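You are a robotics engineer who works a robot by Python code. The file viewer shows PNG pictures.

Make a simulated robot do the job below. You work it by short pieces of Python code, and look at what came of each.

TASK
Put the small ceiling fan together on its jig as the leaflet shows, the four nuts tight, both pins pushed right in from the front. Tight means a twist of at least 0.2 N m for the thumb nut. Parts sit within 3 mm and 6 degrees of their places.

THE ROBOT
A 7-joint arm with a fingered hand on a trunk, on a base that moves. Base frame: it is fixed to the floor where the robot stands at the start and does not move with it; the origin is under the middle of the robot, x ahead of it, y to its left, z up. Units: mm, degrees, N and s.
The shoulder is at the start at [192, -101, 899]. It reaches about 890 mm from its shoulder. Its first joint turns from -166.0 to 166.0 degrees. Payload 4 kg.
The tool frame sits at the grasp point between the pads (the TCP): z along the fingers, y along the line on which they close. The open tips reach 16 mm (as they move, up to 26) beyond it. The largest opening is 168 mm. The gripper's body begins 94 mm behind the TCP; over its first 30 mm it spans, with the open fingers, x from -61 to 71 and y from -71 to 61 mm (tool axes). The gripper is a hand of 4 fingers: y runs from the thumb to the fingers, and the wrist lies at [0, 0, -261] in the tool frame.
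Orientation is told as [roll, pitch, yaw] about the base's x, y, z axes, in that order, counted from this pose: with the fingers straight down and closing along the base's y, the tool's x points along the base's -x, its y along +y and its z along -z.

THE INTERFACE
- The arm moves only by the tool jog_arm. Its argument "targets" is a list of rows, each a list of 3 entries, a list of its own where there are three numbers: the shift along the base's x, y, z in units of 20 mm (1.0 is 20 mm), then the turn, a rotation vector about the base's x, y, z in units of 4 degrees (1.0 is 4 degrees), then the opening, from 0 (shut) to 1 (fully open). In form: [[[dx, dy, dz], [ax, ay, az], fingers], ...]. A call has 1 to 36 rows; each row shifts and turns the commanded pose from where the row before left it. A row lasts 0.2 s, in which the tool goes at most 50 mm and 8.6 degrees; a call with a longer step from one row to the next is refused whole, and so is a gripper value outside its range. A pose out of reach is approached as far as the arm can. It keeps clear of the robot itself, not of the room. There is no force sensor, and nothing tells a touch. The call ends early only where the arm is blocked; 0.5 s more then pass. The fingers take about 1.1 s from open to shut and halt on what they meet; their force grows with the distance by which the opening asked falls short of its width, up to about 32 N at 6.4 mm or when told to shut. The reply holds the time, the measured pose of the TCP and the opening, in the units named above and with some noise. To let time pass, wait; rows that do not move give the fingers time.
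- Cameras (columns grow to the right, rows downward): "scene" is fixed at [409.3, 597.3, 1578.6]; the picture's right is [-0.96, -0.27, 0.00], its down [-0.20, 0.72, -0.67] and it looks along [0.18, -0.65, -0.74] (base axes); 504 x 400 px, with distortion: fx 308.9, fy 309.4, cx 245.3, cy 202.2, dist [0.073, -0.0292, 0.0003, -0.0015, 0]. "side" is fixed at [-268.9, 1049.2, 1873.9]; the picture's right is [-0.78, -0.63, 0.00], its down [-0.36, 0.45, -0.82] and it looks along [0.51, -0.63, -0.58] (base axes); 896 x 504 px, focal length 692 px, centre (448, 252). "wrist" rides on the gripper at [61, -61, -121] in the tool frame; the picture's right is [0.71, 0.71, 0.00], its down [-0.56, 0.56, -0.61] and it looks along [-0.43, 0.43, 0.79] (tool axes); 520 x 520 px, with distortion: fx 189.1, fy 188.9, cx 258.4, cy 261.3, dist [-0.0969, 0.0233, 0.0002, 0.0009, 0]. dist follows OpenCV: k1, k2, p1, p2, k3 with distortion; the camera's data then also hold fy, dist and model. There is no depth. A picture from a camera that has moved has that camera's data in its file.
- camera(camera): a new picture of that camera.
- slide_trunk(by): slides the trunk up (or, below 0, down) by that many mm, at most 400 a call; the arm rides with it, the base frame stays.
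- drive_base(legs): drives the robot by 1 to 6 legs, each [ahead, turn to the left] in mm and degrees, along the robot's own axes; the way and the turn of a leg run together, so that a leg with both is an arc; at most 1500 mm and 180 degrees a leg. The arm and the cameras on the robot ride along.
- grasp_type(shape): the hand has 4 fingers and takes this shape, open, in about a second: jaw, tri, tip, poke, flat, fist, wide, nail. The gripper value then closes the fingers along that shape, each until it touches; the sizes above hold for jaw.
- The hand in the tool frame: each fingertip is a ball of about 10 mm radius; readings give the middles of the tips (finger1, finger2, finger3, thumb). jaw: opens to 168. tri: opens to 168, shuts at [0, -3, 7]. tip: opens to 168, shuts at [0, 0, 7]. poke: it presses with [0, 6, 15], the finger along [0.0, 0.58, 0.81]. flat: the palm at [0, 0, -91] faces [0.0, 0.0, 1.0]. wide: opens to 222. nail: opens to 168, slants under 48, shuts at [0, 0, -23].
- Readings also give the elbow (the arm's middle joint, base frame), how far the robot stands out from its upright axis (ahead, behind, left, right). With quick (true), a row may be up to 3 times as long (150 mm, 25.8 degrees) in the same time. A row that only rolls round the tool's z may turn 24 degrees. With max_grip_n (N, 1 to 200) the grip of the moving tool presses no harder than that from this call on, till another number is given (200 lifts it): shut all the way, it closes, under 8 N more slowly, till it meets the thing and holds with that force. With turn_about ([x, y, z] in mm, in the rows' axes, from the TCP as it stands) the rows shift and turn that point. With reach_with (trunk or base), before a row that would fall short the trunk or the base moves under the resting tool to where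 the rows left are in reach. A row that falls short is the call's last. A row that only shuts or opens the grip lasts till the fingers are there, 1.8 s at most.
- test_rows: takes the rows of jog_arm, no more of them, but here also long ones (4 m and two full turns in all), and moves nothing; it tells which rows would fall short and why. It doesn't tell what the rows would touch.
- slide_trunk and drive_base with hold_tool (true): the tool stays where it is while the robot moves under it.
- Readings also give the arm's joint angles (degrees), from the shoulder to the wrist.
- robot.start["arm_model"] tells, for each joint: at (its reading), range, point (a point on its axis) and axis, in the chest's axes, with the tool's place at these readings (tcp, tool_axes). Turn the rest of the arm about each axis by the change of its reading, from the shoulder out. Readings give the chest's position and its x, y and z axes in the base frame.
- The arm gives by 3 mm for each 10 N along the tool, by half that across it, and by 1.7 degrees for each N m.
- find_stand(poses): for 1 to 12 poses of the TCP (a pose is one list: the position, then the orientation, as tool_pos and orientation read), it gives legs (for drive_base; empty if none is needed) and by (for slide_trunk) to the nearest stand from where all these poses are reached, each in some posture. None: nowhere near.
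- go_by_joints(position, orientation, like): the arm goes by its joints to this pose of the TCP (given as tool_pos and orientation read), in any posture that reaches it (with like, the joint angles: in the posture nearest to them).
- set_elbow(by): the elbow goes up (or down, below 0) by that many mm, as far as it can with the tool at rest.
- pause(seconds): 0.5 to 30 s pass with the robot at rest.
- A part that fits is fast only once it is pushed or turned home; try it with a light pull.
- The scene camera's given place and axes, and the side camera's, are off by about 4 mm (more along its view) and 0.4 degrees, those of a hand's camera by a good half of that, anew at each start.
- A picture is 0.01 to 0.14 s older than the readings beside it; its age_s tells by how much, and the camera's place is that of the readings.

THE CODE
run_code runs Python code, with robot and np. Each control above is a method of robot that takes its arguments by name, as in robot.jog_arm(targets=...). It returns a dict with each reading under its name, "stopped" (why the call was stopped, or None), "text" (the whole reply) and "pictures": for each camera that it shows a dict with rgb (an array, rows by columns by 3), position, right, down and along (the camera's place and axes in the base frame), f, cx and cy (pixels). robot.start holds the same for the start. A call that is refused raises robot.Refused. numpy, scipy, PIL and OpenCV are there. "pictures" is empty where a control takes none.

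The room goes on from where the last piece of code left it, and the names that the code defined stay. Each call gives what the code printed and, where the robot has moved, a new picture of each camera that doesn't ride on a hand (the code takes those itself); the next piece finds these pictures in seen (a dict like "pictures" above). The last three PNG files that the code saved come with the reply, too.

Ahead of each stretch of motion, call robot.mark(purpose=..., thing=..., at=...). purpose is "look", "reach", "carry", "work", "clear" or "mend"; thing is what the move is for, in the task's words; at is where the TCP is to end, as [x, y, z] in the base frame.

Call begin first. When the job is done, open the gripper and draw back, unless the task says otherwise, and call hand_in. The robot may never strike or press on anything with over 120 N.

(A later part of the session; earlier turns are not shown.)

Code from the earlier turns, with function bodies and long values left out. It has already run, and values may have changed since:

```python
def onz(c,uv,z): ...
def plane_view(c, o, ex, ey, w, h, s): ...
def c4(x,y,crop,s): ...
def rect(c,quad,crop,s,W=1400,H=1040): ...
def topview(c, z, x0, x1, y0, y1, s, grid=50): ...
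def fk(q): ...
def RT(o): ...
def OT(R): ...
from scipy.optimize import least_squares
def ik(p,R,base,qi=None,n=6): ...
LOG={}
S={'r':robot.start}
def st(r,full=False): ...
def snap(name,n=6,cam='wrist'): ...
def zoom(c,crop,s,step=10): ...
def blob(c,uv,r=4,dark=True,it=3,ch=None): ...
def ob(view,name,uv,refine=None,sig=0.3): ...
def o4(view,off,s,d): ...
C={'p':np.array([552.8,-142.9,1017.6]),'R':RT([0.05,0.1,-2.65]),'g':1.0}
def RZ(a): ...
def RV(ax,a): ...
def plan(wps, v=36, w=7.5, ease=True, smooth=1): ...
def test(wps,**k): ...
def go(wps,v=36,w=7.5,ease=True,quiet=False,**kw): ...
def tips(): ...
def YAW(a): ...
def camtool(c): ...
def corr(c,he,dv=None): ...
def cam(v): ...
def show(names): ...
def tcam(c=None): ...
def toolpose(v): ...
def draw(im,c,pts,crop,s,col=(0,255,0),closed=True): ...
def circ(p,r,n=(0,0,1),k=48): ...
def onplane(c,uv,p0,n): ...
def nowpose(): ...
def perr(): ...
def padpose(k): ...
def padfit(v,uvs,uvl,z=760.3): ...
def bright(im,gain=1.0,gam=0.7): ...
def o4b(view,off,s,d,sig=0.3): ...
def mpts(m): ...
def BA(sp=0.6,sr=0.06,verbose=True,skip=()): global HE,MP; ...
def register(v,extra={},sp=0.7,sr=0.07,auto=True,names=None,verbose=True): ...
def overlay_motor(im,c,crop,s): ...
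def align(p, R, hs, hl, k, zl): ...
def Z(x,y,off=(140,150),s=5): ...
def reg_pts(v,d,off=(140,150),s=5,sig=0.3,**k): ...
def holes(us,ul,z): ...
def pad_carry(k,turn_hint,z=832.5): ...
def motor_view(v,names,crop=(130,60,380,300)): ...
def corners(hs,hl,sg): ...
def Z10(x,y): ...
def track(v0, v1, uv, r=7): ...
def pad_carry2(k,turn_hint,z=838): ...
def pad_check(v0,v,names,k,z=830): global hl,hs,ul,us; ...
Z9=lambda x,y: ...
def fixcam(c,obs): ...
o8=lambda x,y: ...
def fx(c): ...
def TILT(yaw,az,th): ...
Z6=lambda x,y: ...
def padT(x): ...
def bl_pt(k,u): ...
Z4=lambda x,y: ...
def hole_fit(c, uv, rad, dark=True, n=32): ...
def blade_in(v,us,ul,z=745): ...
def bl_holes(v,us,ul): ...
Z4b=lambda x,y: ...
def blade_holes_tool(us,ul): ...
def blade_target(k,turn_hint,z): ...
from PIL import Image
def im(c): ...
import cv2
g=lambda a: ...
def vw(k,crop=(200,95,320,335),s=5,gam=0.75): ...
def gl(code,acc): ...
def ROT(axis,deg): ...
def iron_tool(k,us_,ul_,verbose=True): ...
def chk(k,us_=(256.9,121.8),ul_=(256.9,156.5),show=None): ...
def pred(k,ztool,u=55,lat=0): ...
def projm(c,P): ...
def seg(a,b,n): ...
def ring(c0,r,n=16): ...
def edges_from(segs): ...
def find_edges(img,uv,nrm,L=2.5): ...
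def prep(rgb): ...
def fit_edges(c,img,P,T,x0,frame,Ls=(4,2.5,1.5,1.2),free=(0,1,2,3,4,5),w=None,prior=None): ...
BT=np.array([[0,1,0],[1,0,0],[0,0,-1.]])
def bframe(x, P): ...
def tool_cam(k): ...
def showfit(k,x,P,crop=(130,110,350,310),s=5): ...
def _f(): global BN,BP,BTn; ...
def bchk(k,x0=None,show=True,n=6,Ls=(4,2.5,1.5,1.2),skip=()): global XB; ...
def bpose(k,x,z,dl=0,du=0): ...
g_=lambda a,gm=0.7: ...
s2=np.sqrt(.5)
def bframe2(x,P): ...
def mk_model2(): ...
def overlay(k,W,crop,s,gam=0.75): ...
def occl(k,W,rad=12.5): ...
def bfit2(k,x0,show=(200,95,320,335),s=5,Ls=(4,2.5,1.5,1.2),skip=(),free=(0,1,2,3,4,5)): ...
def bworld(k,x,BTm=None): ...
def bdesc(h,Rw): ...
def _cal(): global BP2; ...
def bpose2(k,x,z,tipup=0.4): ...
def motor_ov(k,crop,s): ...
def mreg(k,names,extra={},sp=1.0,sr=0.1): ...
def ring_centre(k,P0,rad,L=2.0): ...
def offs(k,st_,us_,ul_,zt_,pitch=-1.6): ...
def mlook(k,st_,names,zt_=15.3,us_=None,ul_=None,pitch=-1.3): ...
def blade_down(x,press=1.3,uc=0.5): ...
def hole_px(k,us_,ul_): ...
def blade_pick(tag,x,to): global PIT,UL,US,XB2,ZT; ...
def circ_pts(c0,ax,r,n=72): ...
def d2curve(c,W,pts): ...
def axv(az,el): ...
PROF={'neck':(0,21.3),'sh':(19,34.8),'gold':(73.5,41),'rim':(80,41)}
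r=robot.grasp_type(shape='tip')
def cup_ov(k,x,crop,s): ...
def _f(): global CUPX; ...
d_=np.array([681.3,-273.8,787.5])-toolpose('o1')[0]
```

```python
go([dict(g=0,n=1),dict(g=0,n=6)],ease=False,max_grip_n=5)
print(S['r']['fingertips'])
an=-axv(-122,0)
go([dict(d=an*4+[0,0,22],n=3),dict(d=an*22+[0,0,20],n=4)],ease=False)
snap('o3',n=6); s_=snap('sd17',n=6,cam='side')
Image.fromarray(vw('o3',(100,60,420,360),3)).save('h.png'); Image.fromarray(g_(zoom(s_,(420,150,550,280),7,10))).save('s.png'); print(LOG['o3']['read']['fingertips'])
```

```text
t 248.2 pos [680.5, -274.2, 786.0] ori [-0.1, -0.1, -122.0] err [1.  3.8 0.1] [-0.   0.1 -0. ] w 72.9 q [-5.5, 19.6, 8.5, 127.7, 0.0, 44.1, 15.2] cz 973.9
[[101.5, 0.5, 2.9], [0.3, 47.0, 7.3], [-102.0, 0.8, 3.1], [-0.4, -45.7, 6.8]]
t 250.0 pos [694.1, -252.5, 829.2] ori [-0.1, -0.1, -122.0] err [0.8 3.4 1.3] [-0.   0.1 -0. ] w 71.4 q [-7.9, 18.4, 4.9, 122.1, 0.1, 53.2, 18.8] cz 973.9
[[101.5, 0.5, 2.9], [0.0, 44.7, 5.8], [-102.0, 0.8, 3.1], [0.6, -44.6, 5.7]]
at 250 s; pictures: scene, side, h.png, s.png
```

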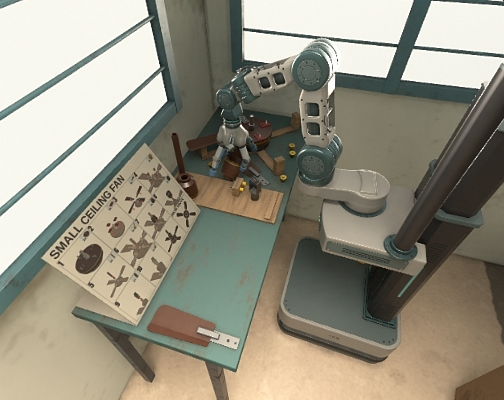

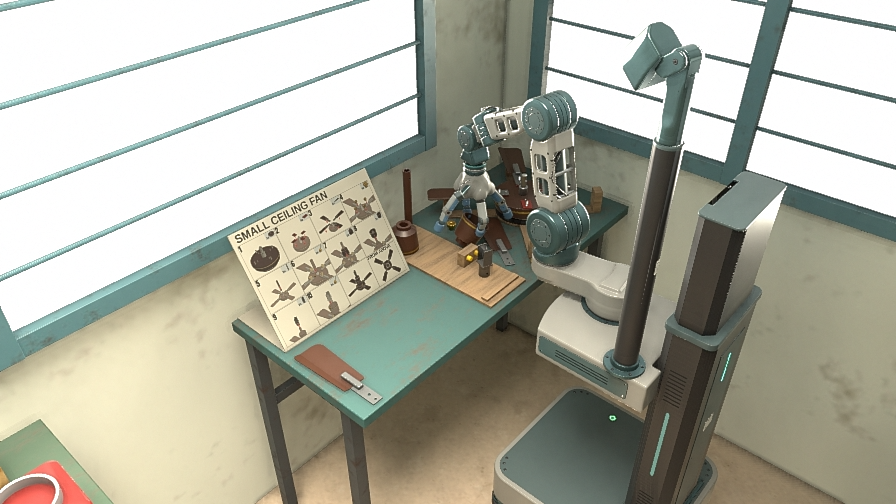

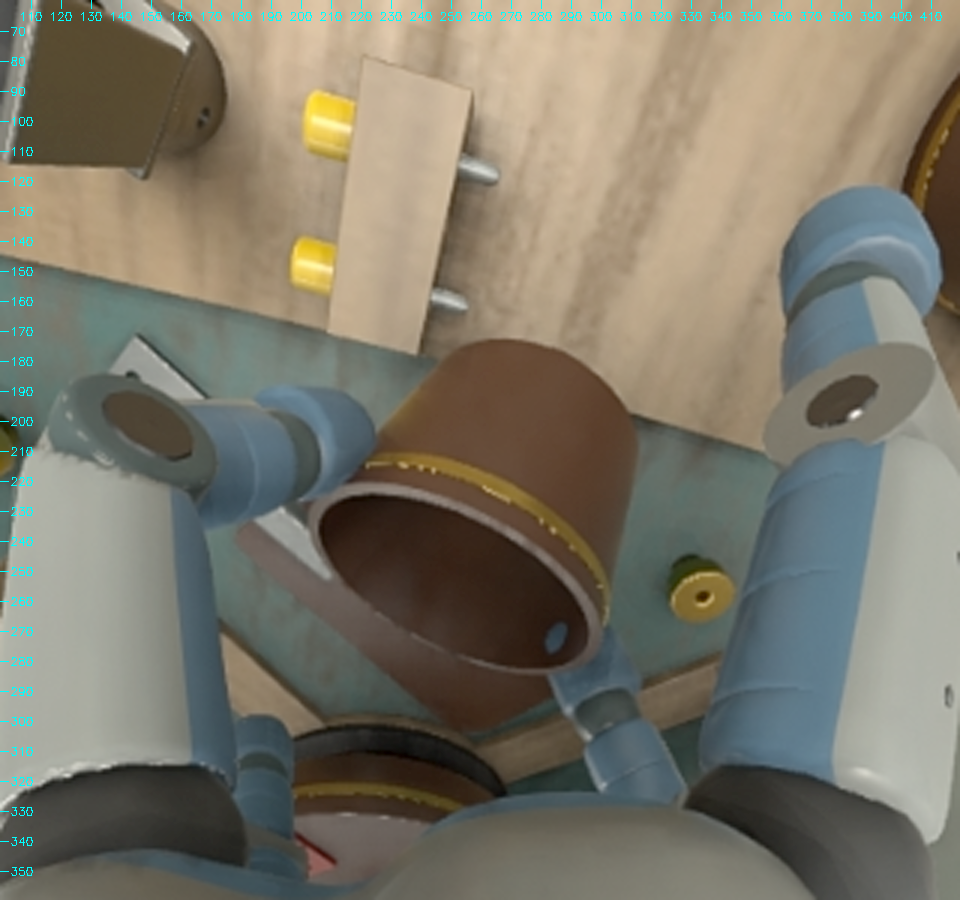

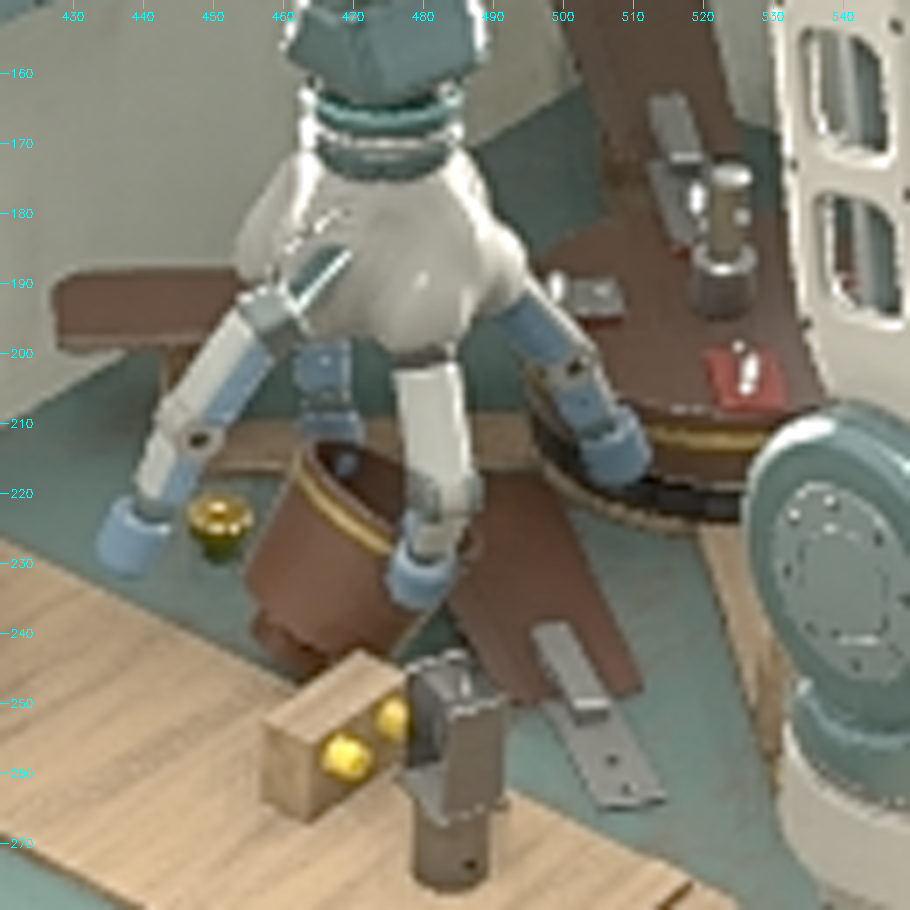

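```python
def fit_cup(k,rim_pts,x0,extra=(),sdk=None,sd_obs=()):
    w=cam(k)
    def res(x):
        a=axv(x[3],x[4]) if abs(x[4])<200 else None
        R_=[d2curve(w,circ_pts(x[:3],a,39.8),rim_pts)]
        for n,P in extra: R_.append(d2curve(w,circ_pts(x[:3]-a*(80-PROF[n][0]),a,PROF[n][1]-1.2),P))
        for n,P in sd_obs: R_.append(.5*d2curve(fx(LOG[sdk]),circ_pts(x[:3]-a*(80-PROF[n][0]),a,PROF[n][1]-1.2),P))
        return np.concatenate(R_)
    o=least_squares(res,x0); a=axv(*o.x[3:]); nk=o.x[:3]-80*a
    print('rim centre',o.x,'max res %.1f'%o.fun.max(),'neck',nk,'lowest',circ_pts(nk,a,20.5)[:,2].min(),'TCP',toolpose(k)[0]); return o.x
Zw3=lambda L:np.array([(100+x/3-.5,60+y/3-.5) for x,y in L])
xc=fit_cup('o3',Zw3([(308,530),(330,492),(385,481),(450,493),(520,527),(580,580),(603,630),(585,665),(540,673),(470,661),(400,634),(335,585)]),[690,-258,830,-122,55],extra=[('sh',Zw3([(460,350),(510,339),(570,355),(620,395),(638,440)]))])
```

```text
rim centre [ 689.8 -255.1  833.7 -123.    59.5] max res 1.0 neck [ 711.9 -221.1  764.7] lowest 754.3229512550473 TCP [ 693.5 -250.6  828.9]
at 250 s; pictures: none, as the robot has not moved
```

```python
robot.mark(purpose='mend',thing='upper canopy',at=[570,70,815])
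axp=np.array([np.cos(np.radians(-32)),np.sin(np.radians(-32)),0])
a0=axv(*xc[3:]); 
for sg in (1,-1): print(sg, ROT(axp,sg*28)@a0)
sg=1 if (ROT(axp,28)@a0)[2]>(ROT(axp,-28)@a0)[2] else -1
RC=ROT(axp,sg*27)@YAW(-122)
WP=[dict(p=[705,-235,880]),dict(p=[705,-90,884]),dict(p=[585,45,875],R=RC),dict(p=[570,66,838])]
test(WP); go(WP,v=28,w=5)
snap('o4',n=6); Image.fromarray(vw('o4',(100,60,420,360),3)).save('h.png'); print(LOG['o4']['read']['fingertips'])
```

```text
1 [-0.5 -0.7  0.5]
-1 [-0. -0.  1.]
13 every row is in reach
fingertips at the last pose, as now bent (base frame): [[618.0, 145.0, 790.0], [608.0, 43.0, 833.0], [522.0, -9.0, 882.0], [532.0, 90.0, 833.0]]
t 253.8 pos [568.2, 70.0, 837.1] ori [-0.2, -26.9, -122.0] err [-1.8  4.  -0.9] [ 0.2  0.1 -0.1] w 71.4 q [-49.6, 1.3, 22.1, 104.3, 28.3, 78.5, 51.0] cz 973.9
[[101.5, 0.5, 2.9], [0.0, 44.7, 5.8], [-102.0, 0.8, 3.1], [0.6, -44.6, 5.7]]
at 254 s; pictures: scene, side, h.png
```

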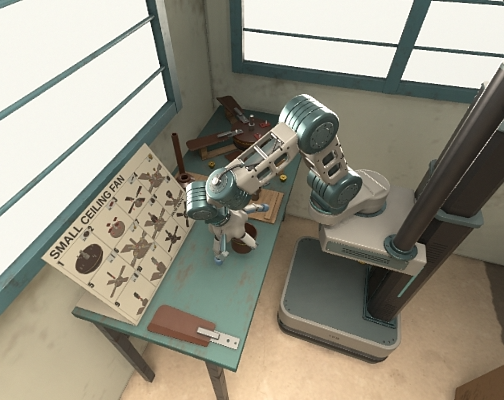

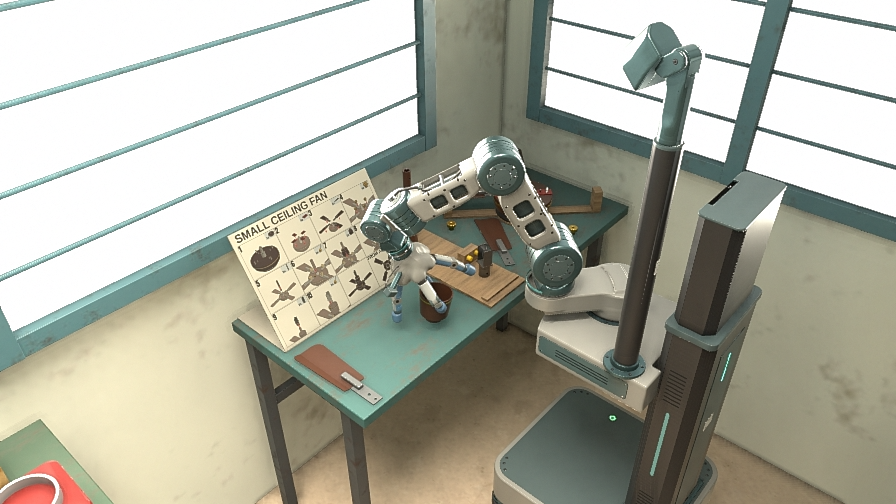

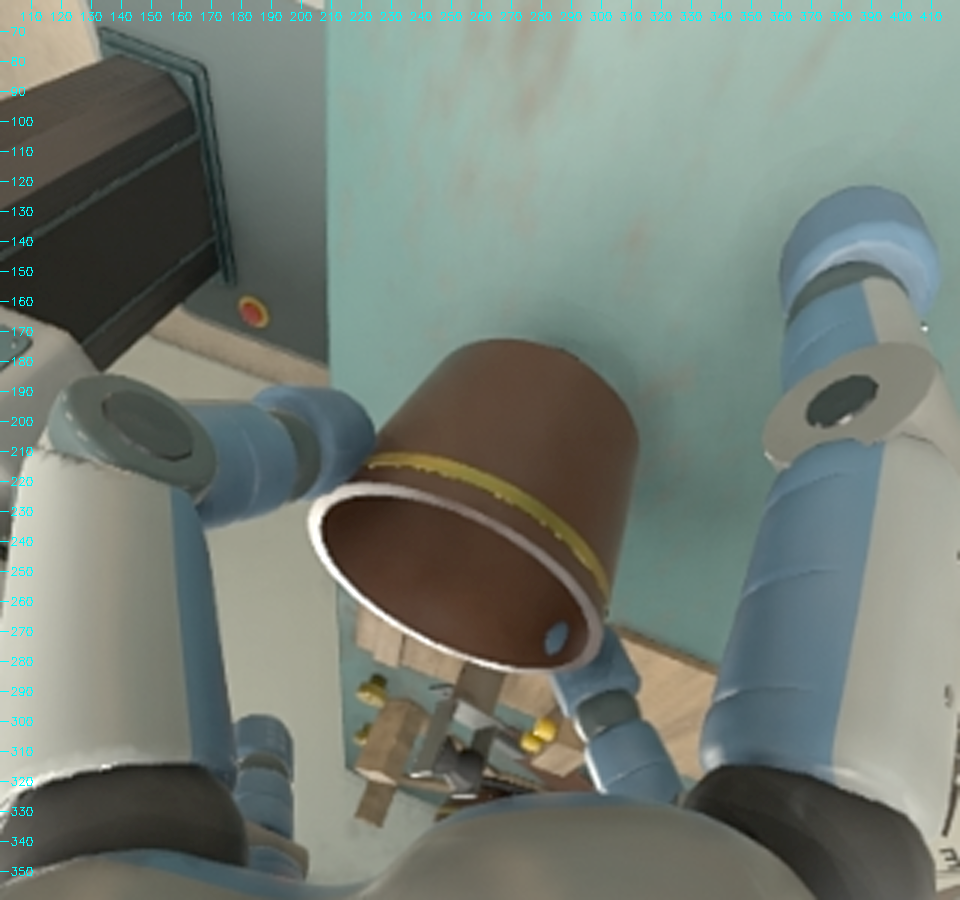

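```python
go([dict(d=[0,0,-16],R=ROT(axp,sg*30)@YAW(-122),n=3),dict(d=[0,0,-8],n=3)])
snap('o5',n=6); Image.fromarray(vw('o5',(100,60,420,360),3)).save('h.png')
xc=fit_cup('o5',Zw3([(308,530),(330,492),(385,481),(450,493),(520,527),(580,580),(603,630),(585,665),(540,673),(470,661),(400,634),(335,585)]),[568,66,822,-122,88],extra=[('sh',Zw3([(460,350),(510,339),(570,355),(620,395),(638,440)]))])
```

```text
t 255.6 pos [570.7, 70.8, 813.4] ori [-0.1, -29.9, -122.0] err [ 0.7  4.8 -0.6] [ 0.1  0.  -0. ] w 70.0 q [-49.2, 0.4, 27.9, 101.9, 29.1, 78.1, 51.1] cz 974.0
rim centre [ 568.3   67.8  821.3 -163.    89.2] max res 1.0 neck [569.4  68.1 741.3] lowest 741.0071808895761 TCP [570.3  69.6 814.2]
at 256 s; pictures: scene, side, h.png
```

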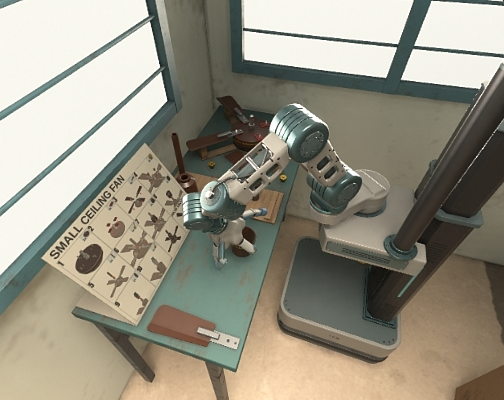

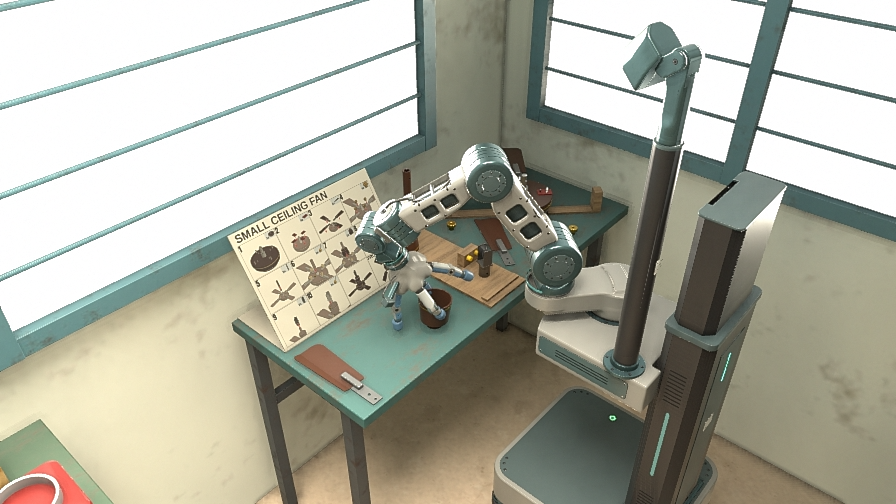

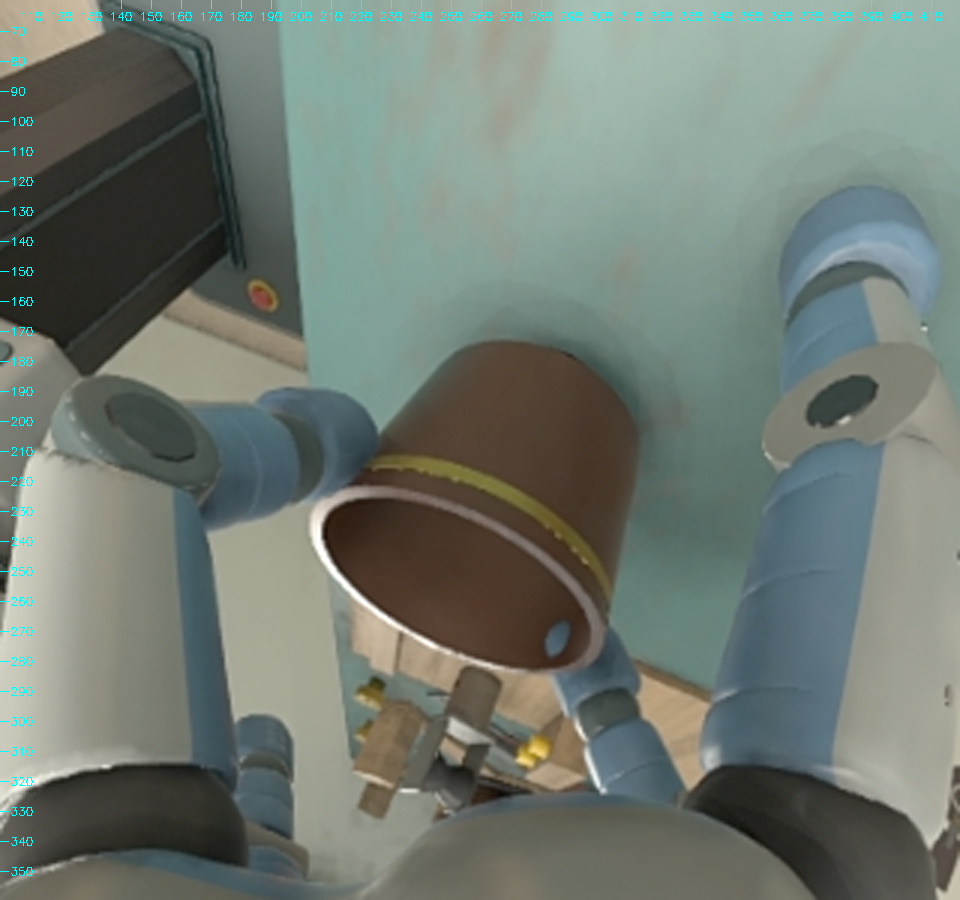

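```python
robot.mark(purpose='clear',thing='upper canopy',at=[580,90,870])
go([dict(g=84,n=3),dict(g=108,n=2)],ease=False)
robot.mark(purpose='reach',thing='blade',at=[615,335,760])
go([dict(d=-C['R'][:,2]*55,g=125),dict(p=[600,220,875],R=YAW(-85),g=150),dict(p=[615,331.5,830],R=YAW(-47),g=160)],v=40)
r=robot.grasp_type(shape='jaw'); S['r']=r; C['g']=1.0
xk=bfit2('p1',[62,-62,86,0,0,0],show=(170,90,350,330),s=5,Ls=(7,4,2.5,1.5,1.2)); print(bdesc(*bworld('p1',xk)))
```

```text
t 257.8 pos [570.7, 70.6, 813.3] ori [-0.1, -29.8, -122.0] err [ 0.7  4.6 -0.7] [ 0.2 -0.  -0. ] w 107.2 q [-49.2, 0.5, 27.8, 102.0, 29.0, 78.0, 51.2] cz 973.9
t 262.8 pos [616.6, 333.8, 831.5] ori [0.0, -0.1, -46.8] err [1.6 2.3 1.5] [-0.1 -0.1  0.2] w 158.2 q [-24.8, -36.2, 64.1, 25.8, -39.9, 90.1, 55.0] cz 974.0
p1 blade in tool [61.43, -60.52, 89.02, -0.7, 0.19, -0.02] rms 0.23 w 167.0 [[95.5, 0.0, 6.4], [-0.3, 93.9, 5.6], [-94.6, -0.1, 7.1], [0.3, -93.6, 6.4]]
hole [527.7 339.4 741.9] angle -1.9 pitch(tip up) -0.2 roll(left up) -0.7
at 264 s; pictures: scene, side, h.png
```

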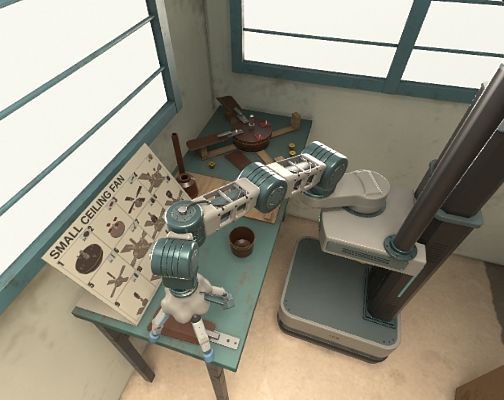

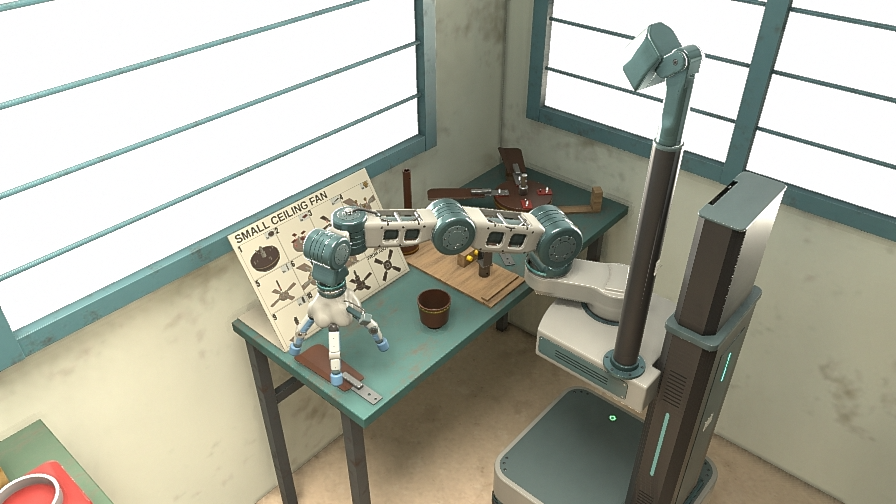

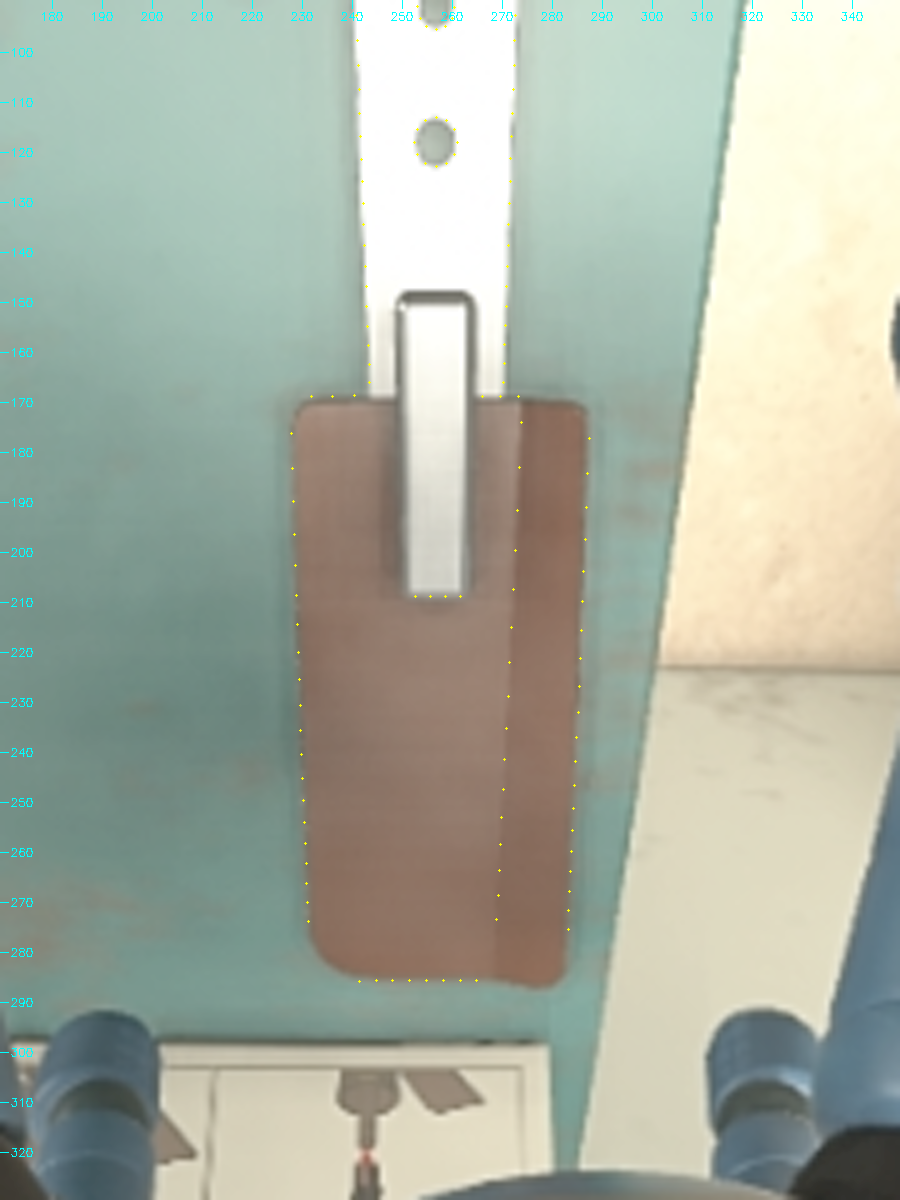

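```python
UC=92
want=np.array([UC*s2,-UC*s2]); dd=C['R']@np.r_[xk[:2]-want,0]; print(dd)
go([dict(d=dd+[0,0,-25],g=106,n=4),dict(d=[0,0,-28],n=4)],max_grip_n=15)
xk=bfit2('p2',[want[0],want[1],36,0,0,0],show=(150,80,370,340),s=4,Ls=(7,4,2.5,1.5,1.2)); print(bdesc(*bworld('p2',xk)))
```

```text
[ 5.8  0.4 -0. ]
t 265.9 pos [621.2, 335.5, 778.6] ori [0.0, 0.0, -46.8] err [0.4 3.6 1.6] [-0.   0.   0.2] w 105.6 q [-21.2, -40.1, 76.0, 13.8, -41.2, 90.1, 56.7] cz 974.0
p2 blade in tool [65.0, -65.21, 35.22, -0.56, 0.46, 0.01] rms 0.24 w 105.6 [[62.5, -0.3, 6.6], [0.6, 61.3, 5.8], [-61.9, -0.2, 7.4], [-0.1, -63.2, 6.9]]
hole [529.1 337.6 742.9] angle -1.8 pitch(tip up) -0.2 roll(left up) -0.5
at 266 s; pictures: scene, side, h.png
```

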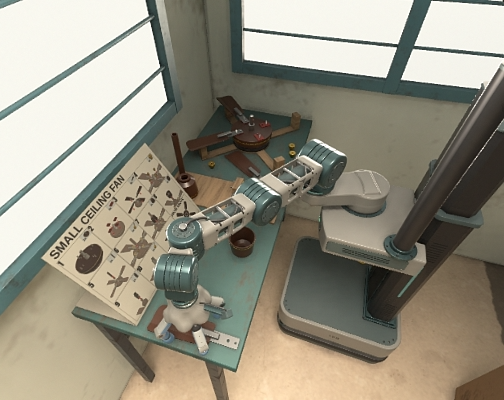

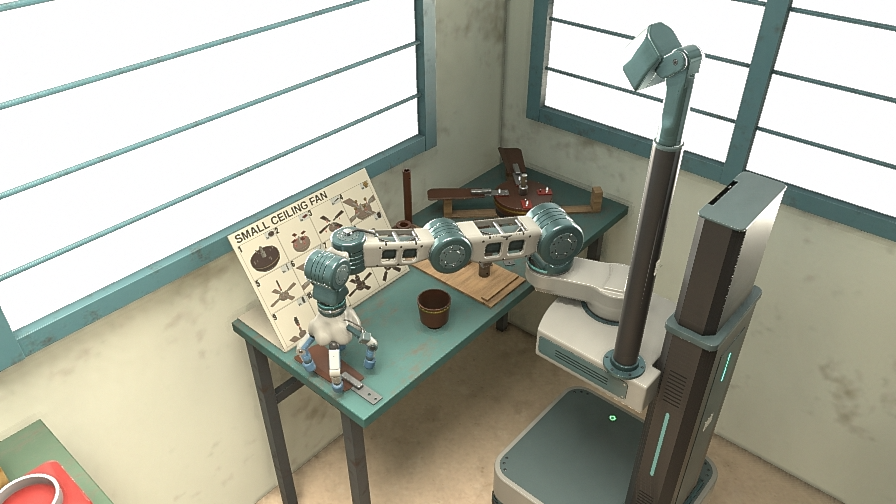

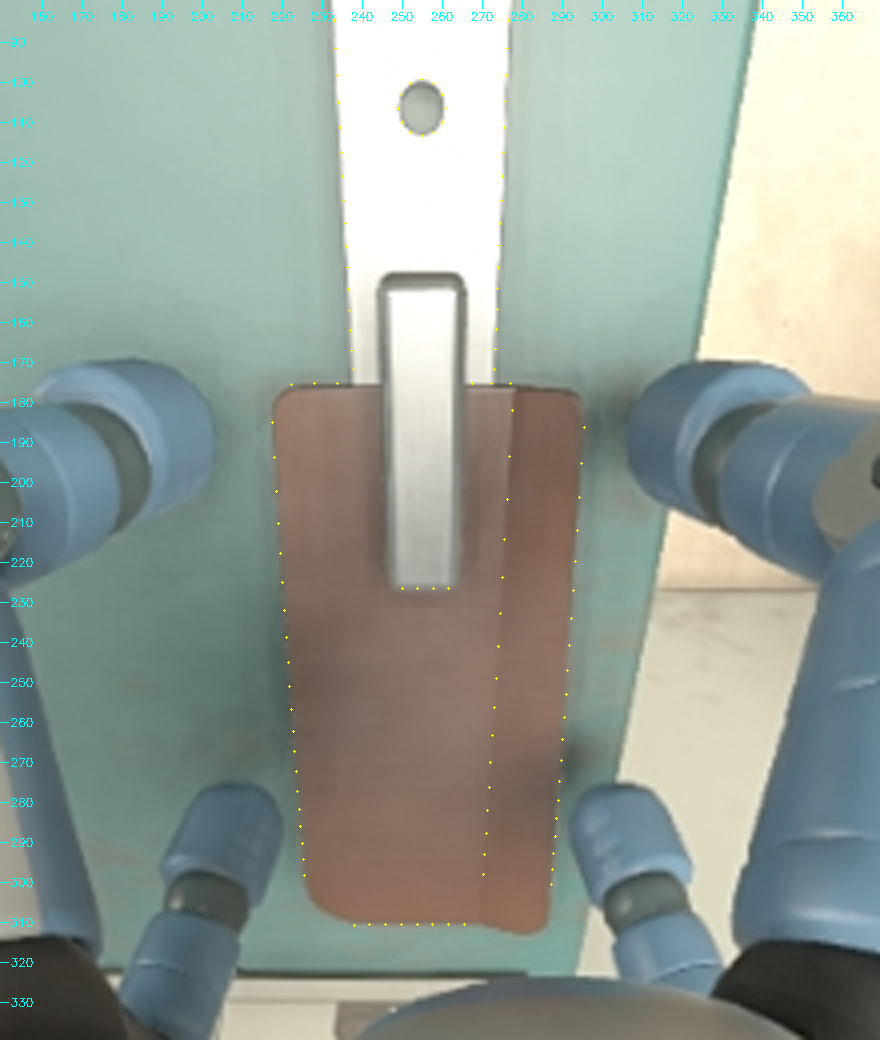

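```python
r=robot.set_elbow(by=110); S['r']=r; print(r['stopped'],r['time_s'],r['tool_pos'],r['orientation'],r['joint angles'],r['elbow'])
xk=bfit2('p3',xk,show=None)
dd=C['R']@np.r_[xk[:2]-want,0]; print(dd)
go([dict(d=dd*0.8+[0,0,-(xk[2]-16.3+1.3)],n=5)])
xk=bfit2('p4',[want[0],want[1],16.3,0,0,0],show=(150,80,370,340),s=4,Ls=(7,4,2.5,1.5,1.2)); print(bdesc(*bworld('p4',xk)))
```

```text
None 266.4 [621.6, 335.4, 778.5] [0.2, -0.1, -46.9] [-21.2, -40.1, 76.0, 13.8, -41.2, 90.1, 56.7] [524.4, 83.4, 998.7]
p3 blade in tool [65.24, -65.39, 34.7, -0.35, 0.53, 0.0] rms 0.25 w 105.6 [[62.5, -0.3, 6.6], [0.6, 61.3, 5.8], [-61.9, -0.2, 7.4], [-0.1, -63.2, 6.9]]
[-0.4 -0.1  0. ]
t 268.0 pos [620.8, 336.1, 759.4] ori [0.2, -0.1, -46.9] err [0.3 4.2 2.1] [ 0.1 -0.2  0.1] w 105.6 q [-20.5, -41.0, 80.3, 9.5, -41.3, 90.1, 57.0] cz 974.0
p4 blade in tool [64.76, -64.92, 14.43, -0.3, 0.65, -0.04] rms 0.24 w 105.6 [[62.5, -0.3, 6.6], [0.6, 61.3, 5.8], [-61.9, -0.2, 7.4], [-0.1, -63.2, 6.9]]
hole [527.6 338.1 743.9] angle -2.0 pitch(tip up) -0.5 roll(left up) -0.2
at 268 s; pictures: scene, side, h.png
```

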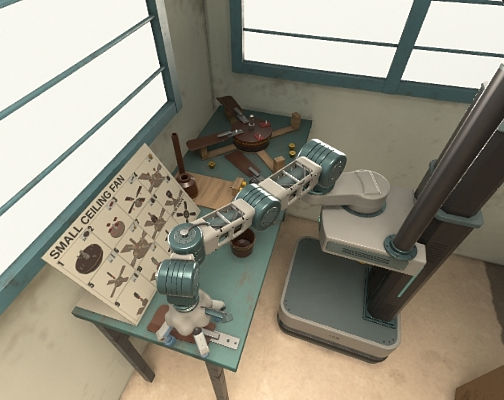

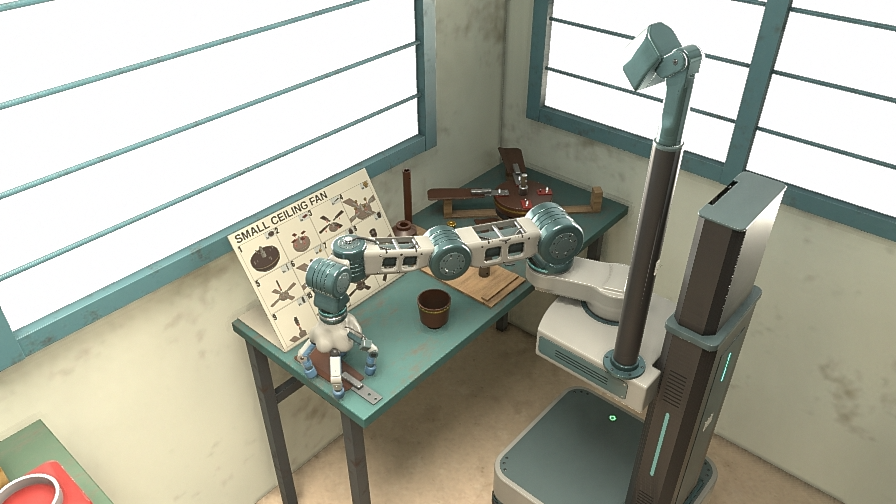

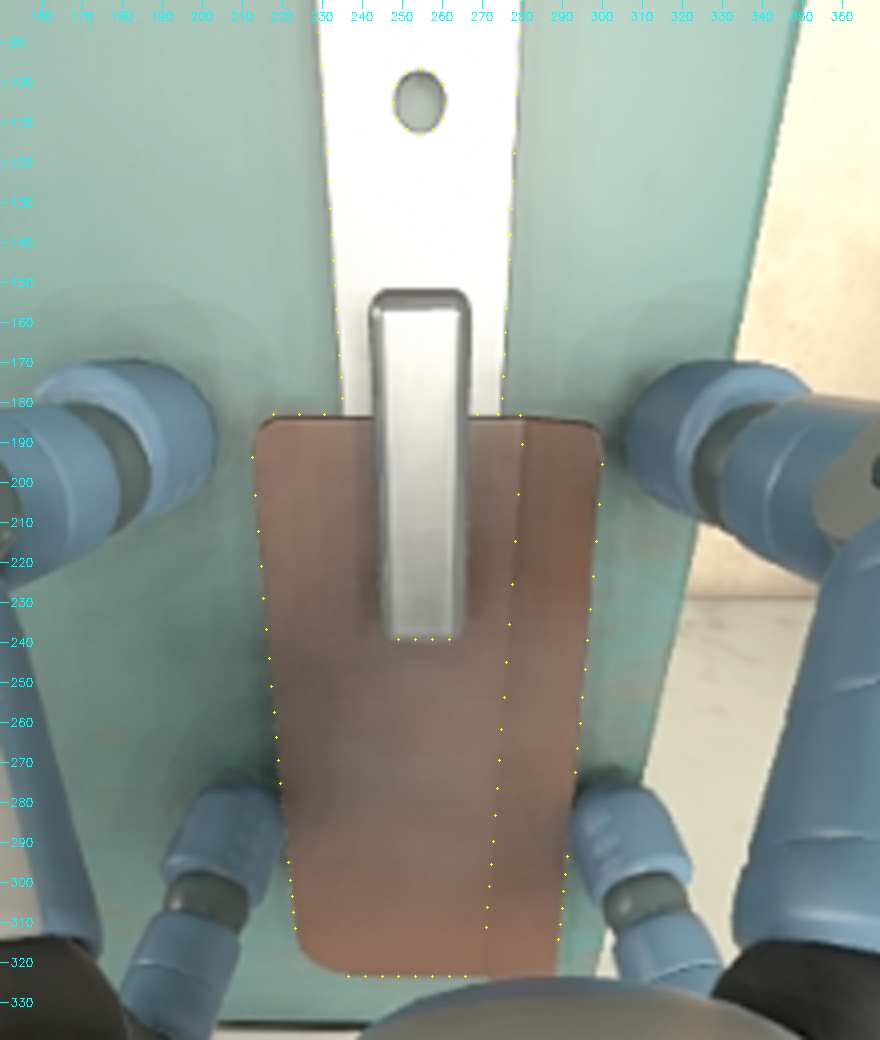

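```python
go([dict(d=[0,0,-1.2],n=1),dict(g=0,n=1),dict(g=0,n=9)],ease=False,max_grip_n=15)
xk=bfit2('p5',xk,show=(150,80,370,340),s=4); print(bdesc(*bworld('p5',xk)))
```

```text
t 270.9 pos [620.3, 336.1, 759.7] ori [0.5, 0.1, -46.8] err [-0.2  4.2  3.6] [ 0.4 -0.3  0.2] w 76.6 q [-20.4, -41.2, 80.3, 9.2, -41.4, 90.2, 57.1] cz 974.1
p5 blade in tool [64.78, -62.38, 15.9, -3.5, 0.71, -0.17] rms 0.25 w 76.6 [[49.3, 0.0, 5.4], [0.4, 53.4, 6.4], [-50.8, 0.4, 6.6], [0.3, -44.3, 7.1]]
hole [529.9 338.8 744.8] angle -1.9 pitch(tip up) -0.3 roll(left up) -3.3
at 271 s; pictures: scene, side, h.png
```

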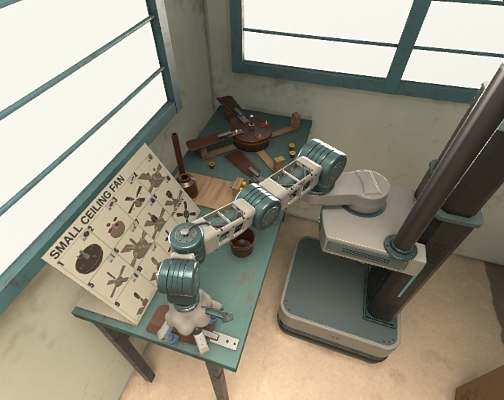

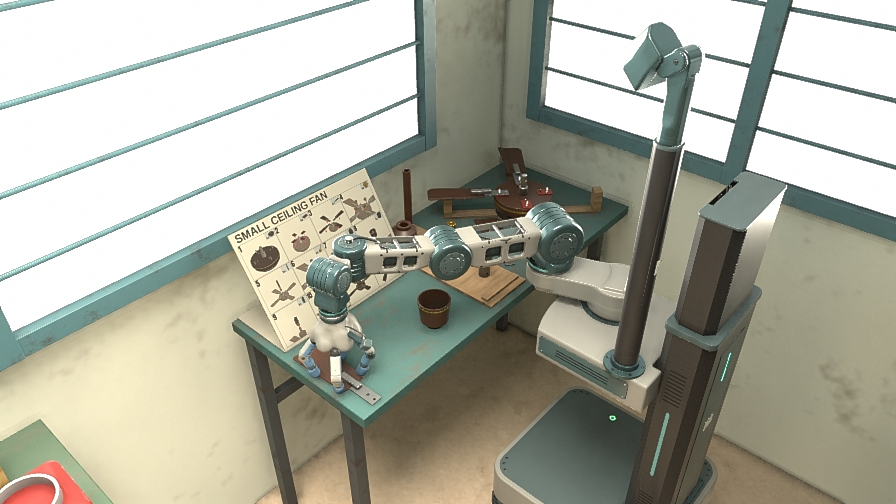

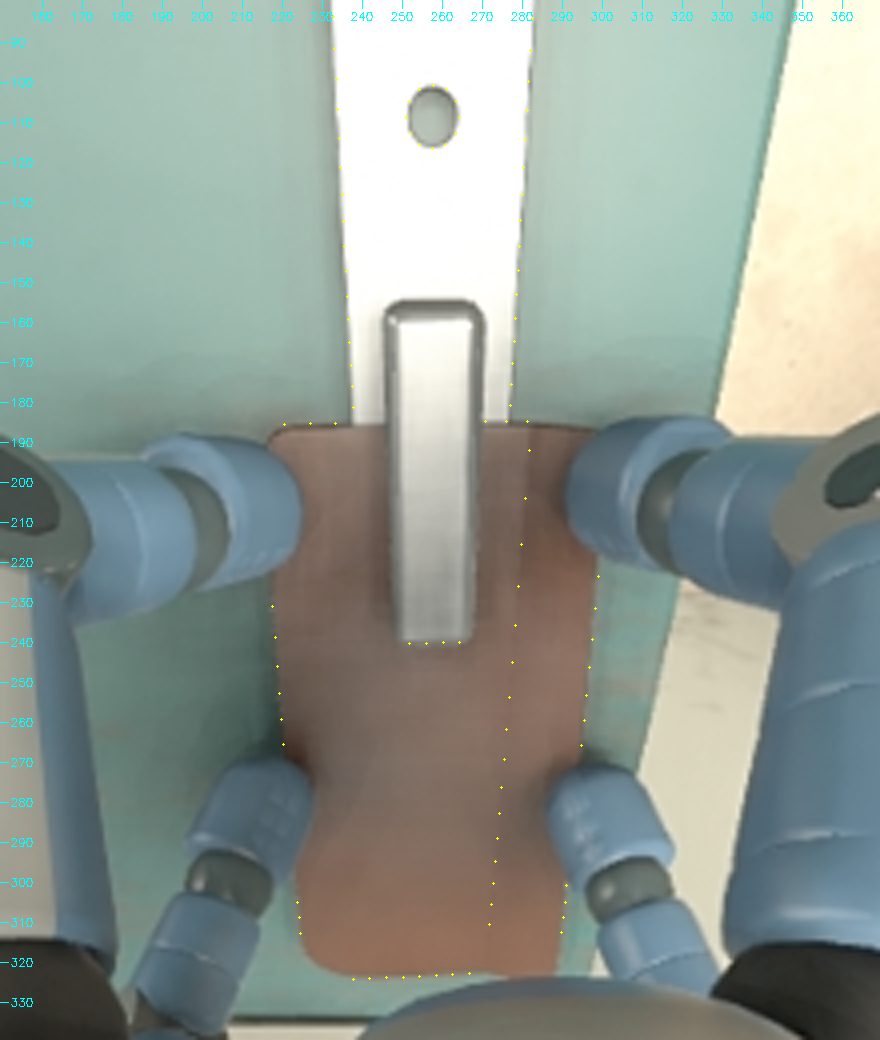

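```python
robot.mark(purpose='carry',thing='blade',at=[573,-604,832])
go([dict(d=[0,-2,16],n=6)],max_grip_n=22)
xk=bfit2('p6',xk,show=(150,40,370,340),s=4); print(bdesc(*bworld('p6',xk)))
```

```text
t 272.6 pos [622.8, 332.4, 774.1] ori [0.1, -0.1, -46.9] err [2.3 2.5 2. ] [-0.  -0.1  0.1] w 76.9 q [-20.1, -41.3, 77.0, 12.8, -41.3, 90.1, 56.9] cz 974.0
p6 blade in tool [64.81, -62.28, 15.21, -8.45, 0.21, -0.07] rms 0.45 w 76.9 [[49.3, 0.0, 5.4], [0.4, 53.4, 6.4], [-50.8, 0.4, 6.6], [0.2, -43.7, 6.5]]
hole [531.2 336.8 758.8] angle -2.0 pitch(tip up) 0.0 roll(left up) -8.5
at 273 s; pictures: scene, side, h.png
```

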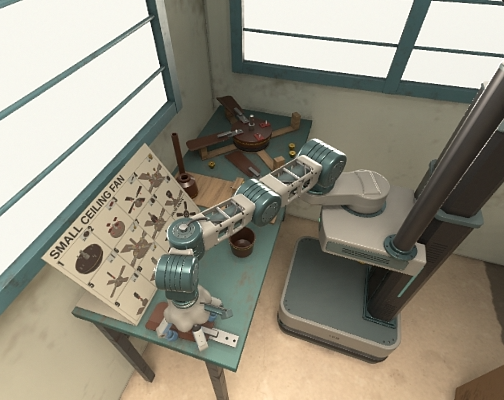

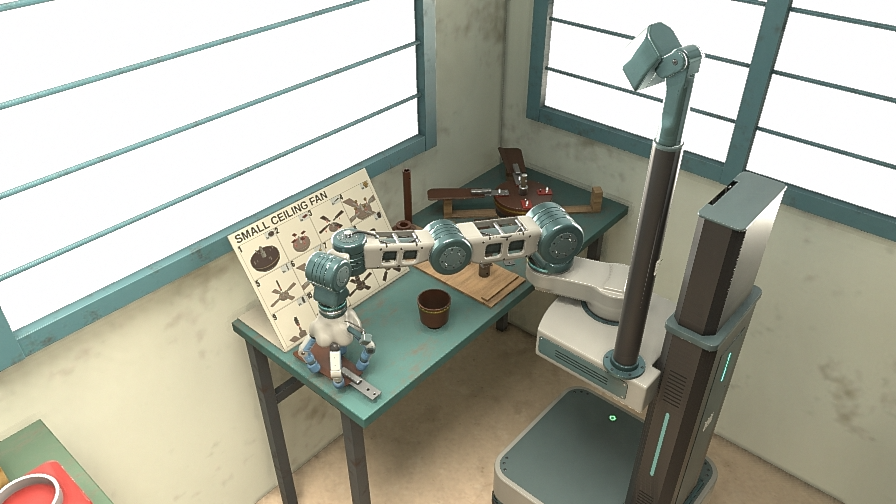

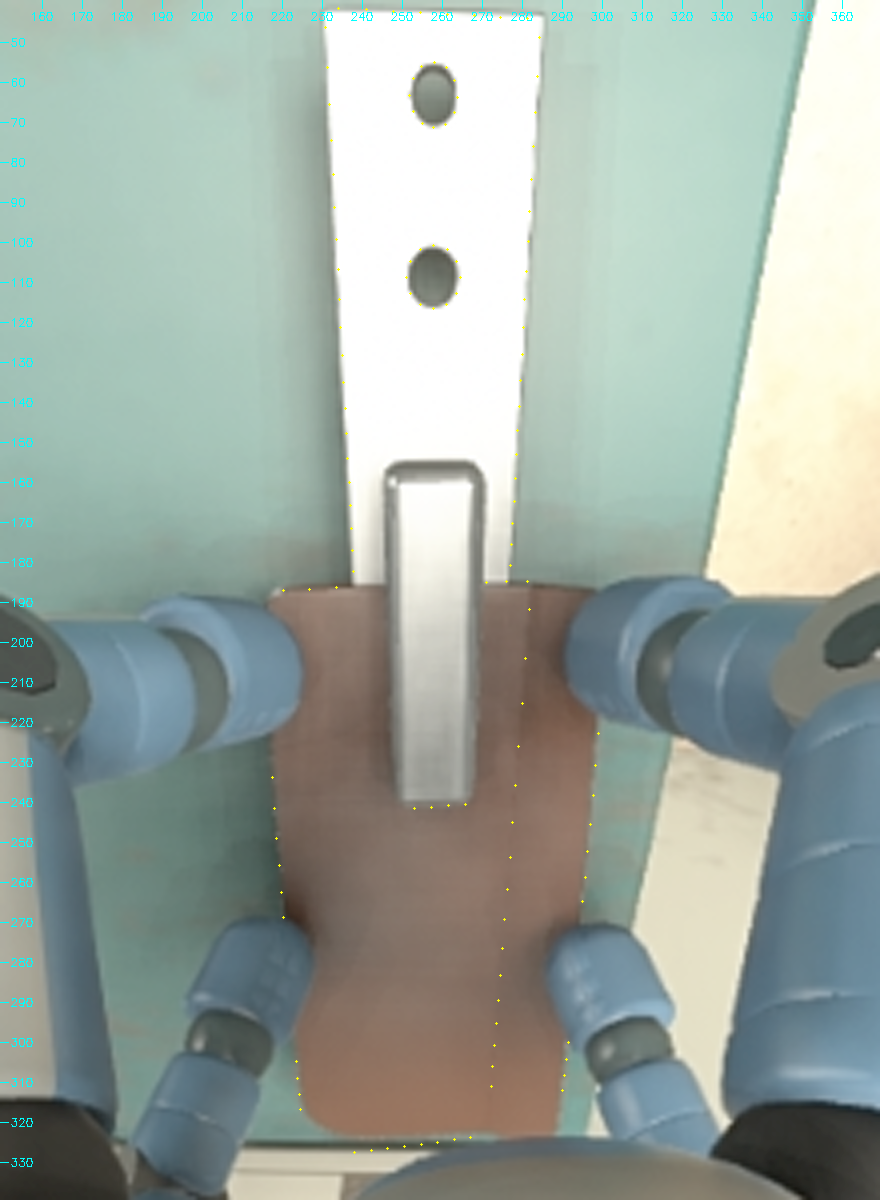

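```python
XN=bfit2('p6',[64.8,-62.4,15.9,-3.5,0.7,-0.1],show=None,skip=('tip',)); XN5=bfit2('p5',XN,show=None,skip=('tip',))
pT,RTt=bpose2('NR',XN,834,tipup=0.3); print(pT,OT(RTt))
go([dict(p=[632,290,830],turn=-14),dict(p=[690,130,868],R=YAW(-135))],v=20,w=4.5)
x=bfit2('p7',XN,show=(150,40,370,340),s=4,skip=('tip',))
```

```text
p6 blade in tool [64.74, -62.32, 15.64, -3.71, 1.33, -0.16] rms 0.32 w 76.9 [[49.3, 0.0, 5.4], [0.4, 53.4, 6.4], [-50.8, 0.4, 6.6], [0.2, -43.7, 6.5]]
p5 blade in tool [64.75, -62.34, 15.82, -3.88, 1.12, -0.13] rms 0.23 w 76.6 [[49.3, 0.0, 5.4], [0.4, 53.4, 6.4], [-50.8, 0.4, 6.6], [0.3, -44.3, 7.1]]
[ 571.2 -602.2  852.1] [  3.8   1.5 178.4]
t 277.5 pos [689.9, 134.0, 870.3] ori [-0.2, 0.2, -135.0] err [-0.1  4.   2.3] [ 0.3 -0.   0. ] w 76.9 q [25.3, -77.0, 54.2, 36.0, -23.1, 89.6, 117.1] cz 972.0
p7 blade in tool [64.65, -61.98, 14.9, -5.91, 1.0, -0.01] rms 0.23 w 76.9 [[49.3, 0.0, 5.4], [0.0, 53.7, 5.8], [-49.5, -0.1, 6.0], [0.2, -43.7, 6.5]]
at 278 s; pictures: scene, side, h.png
```

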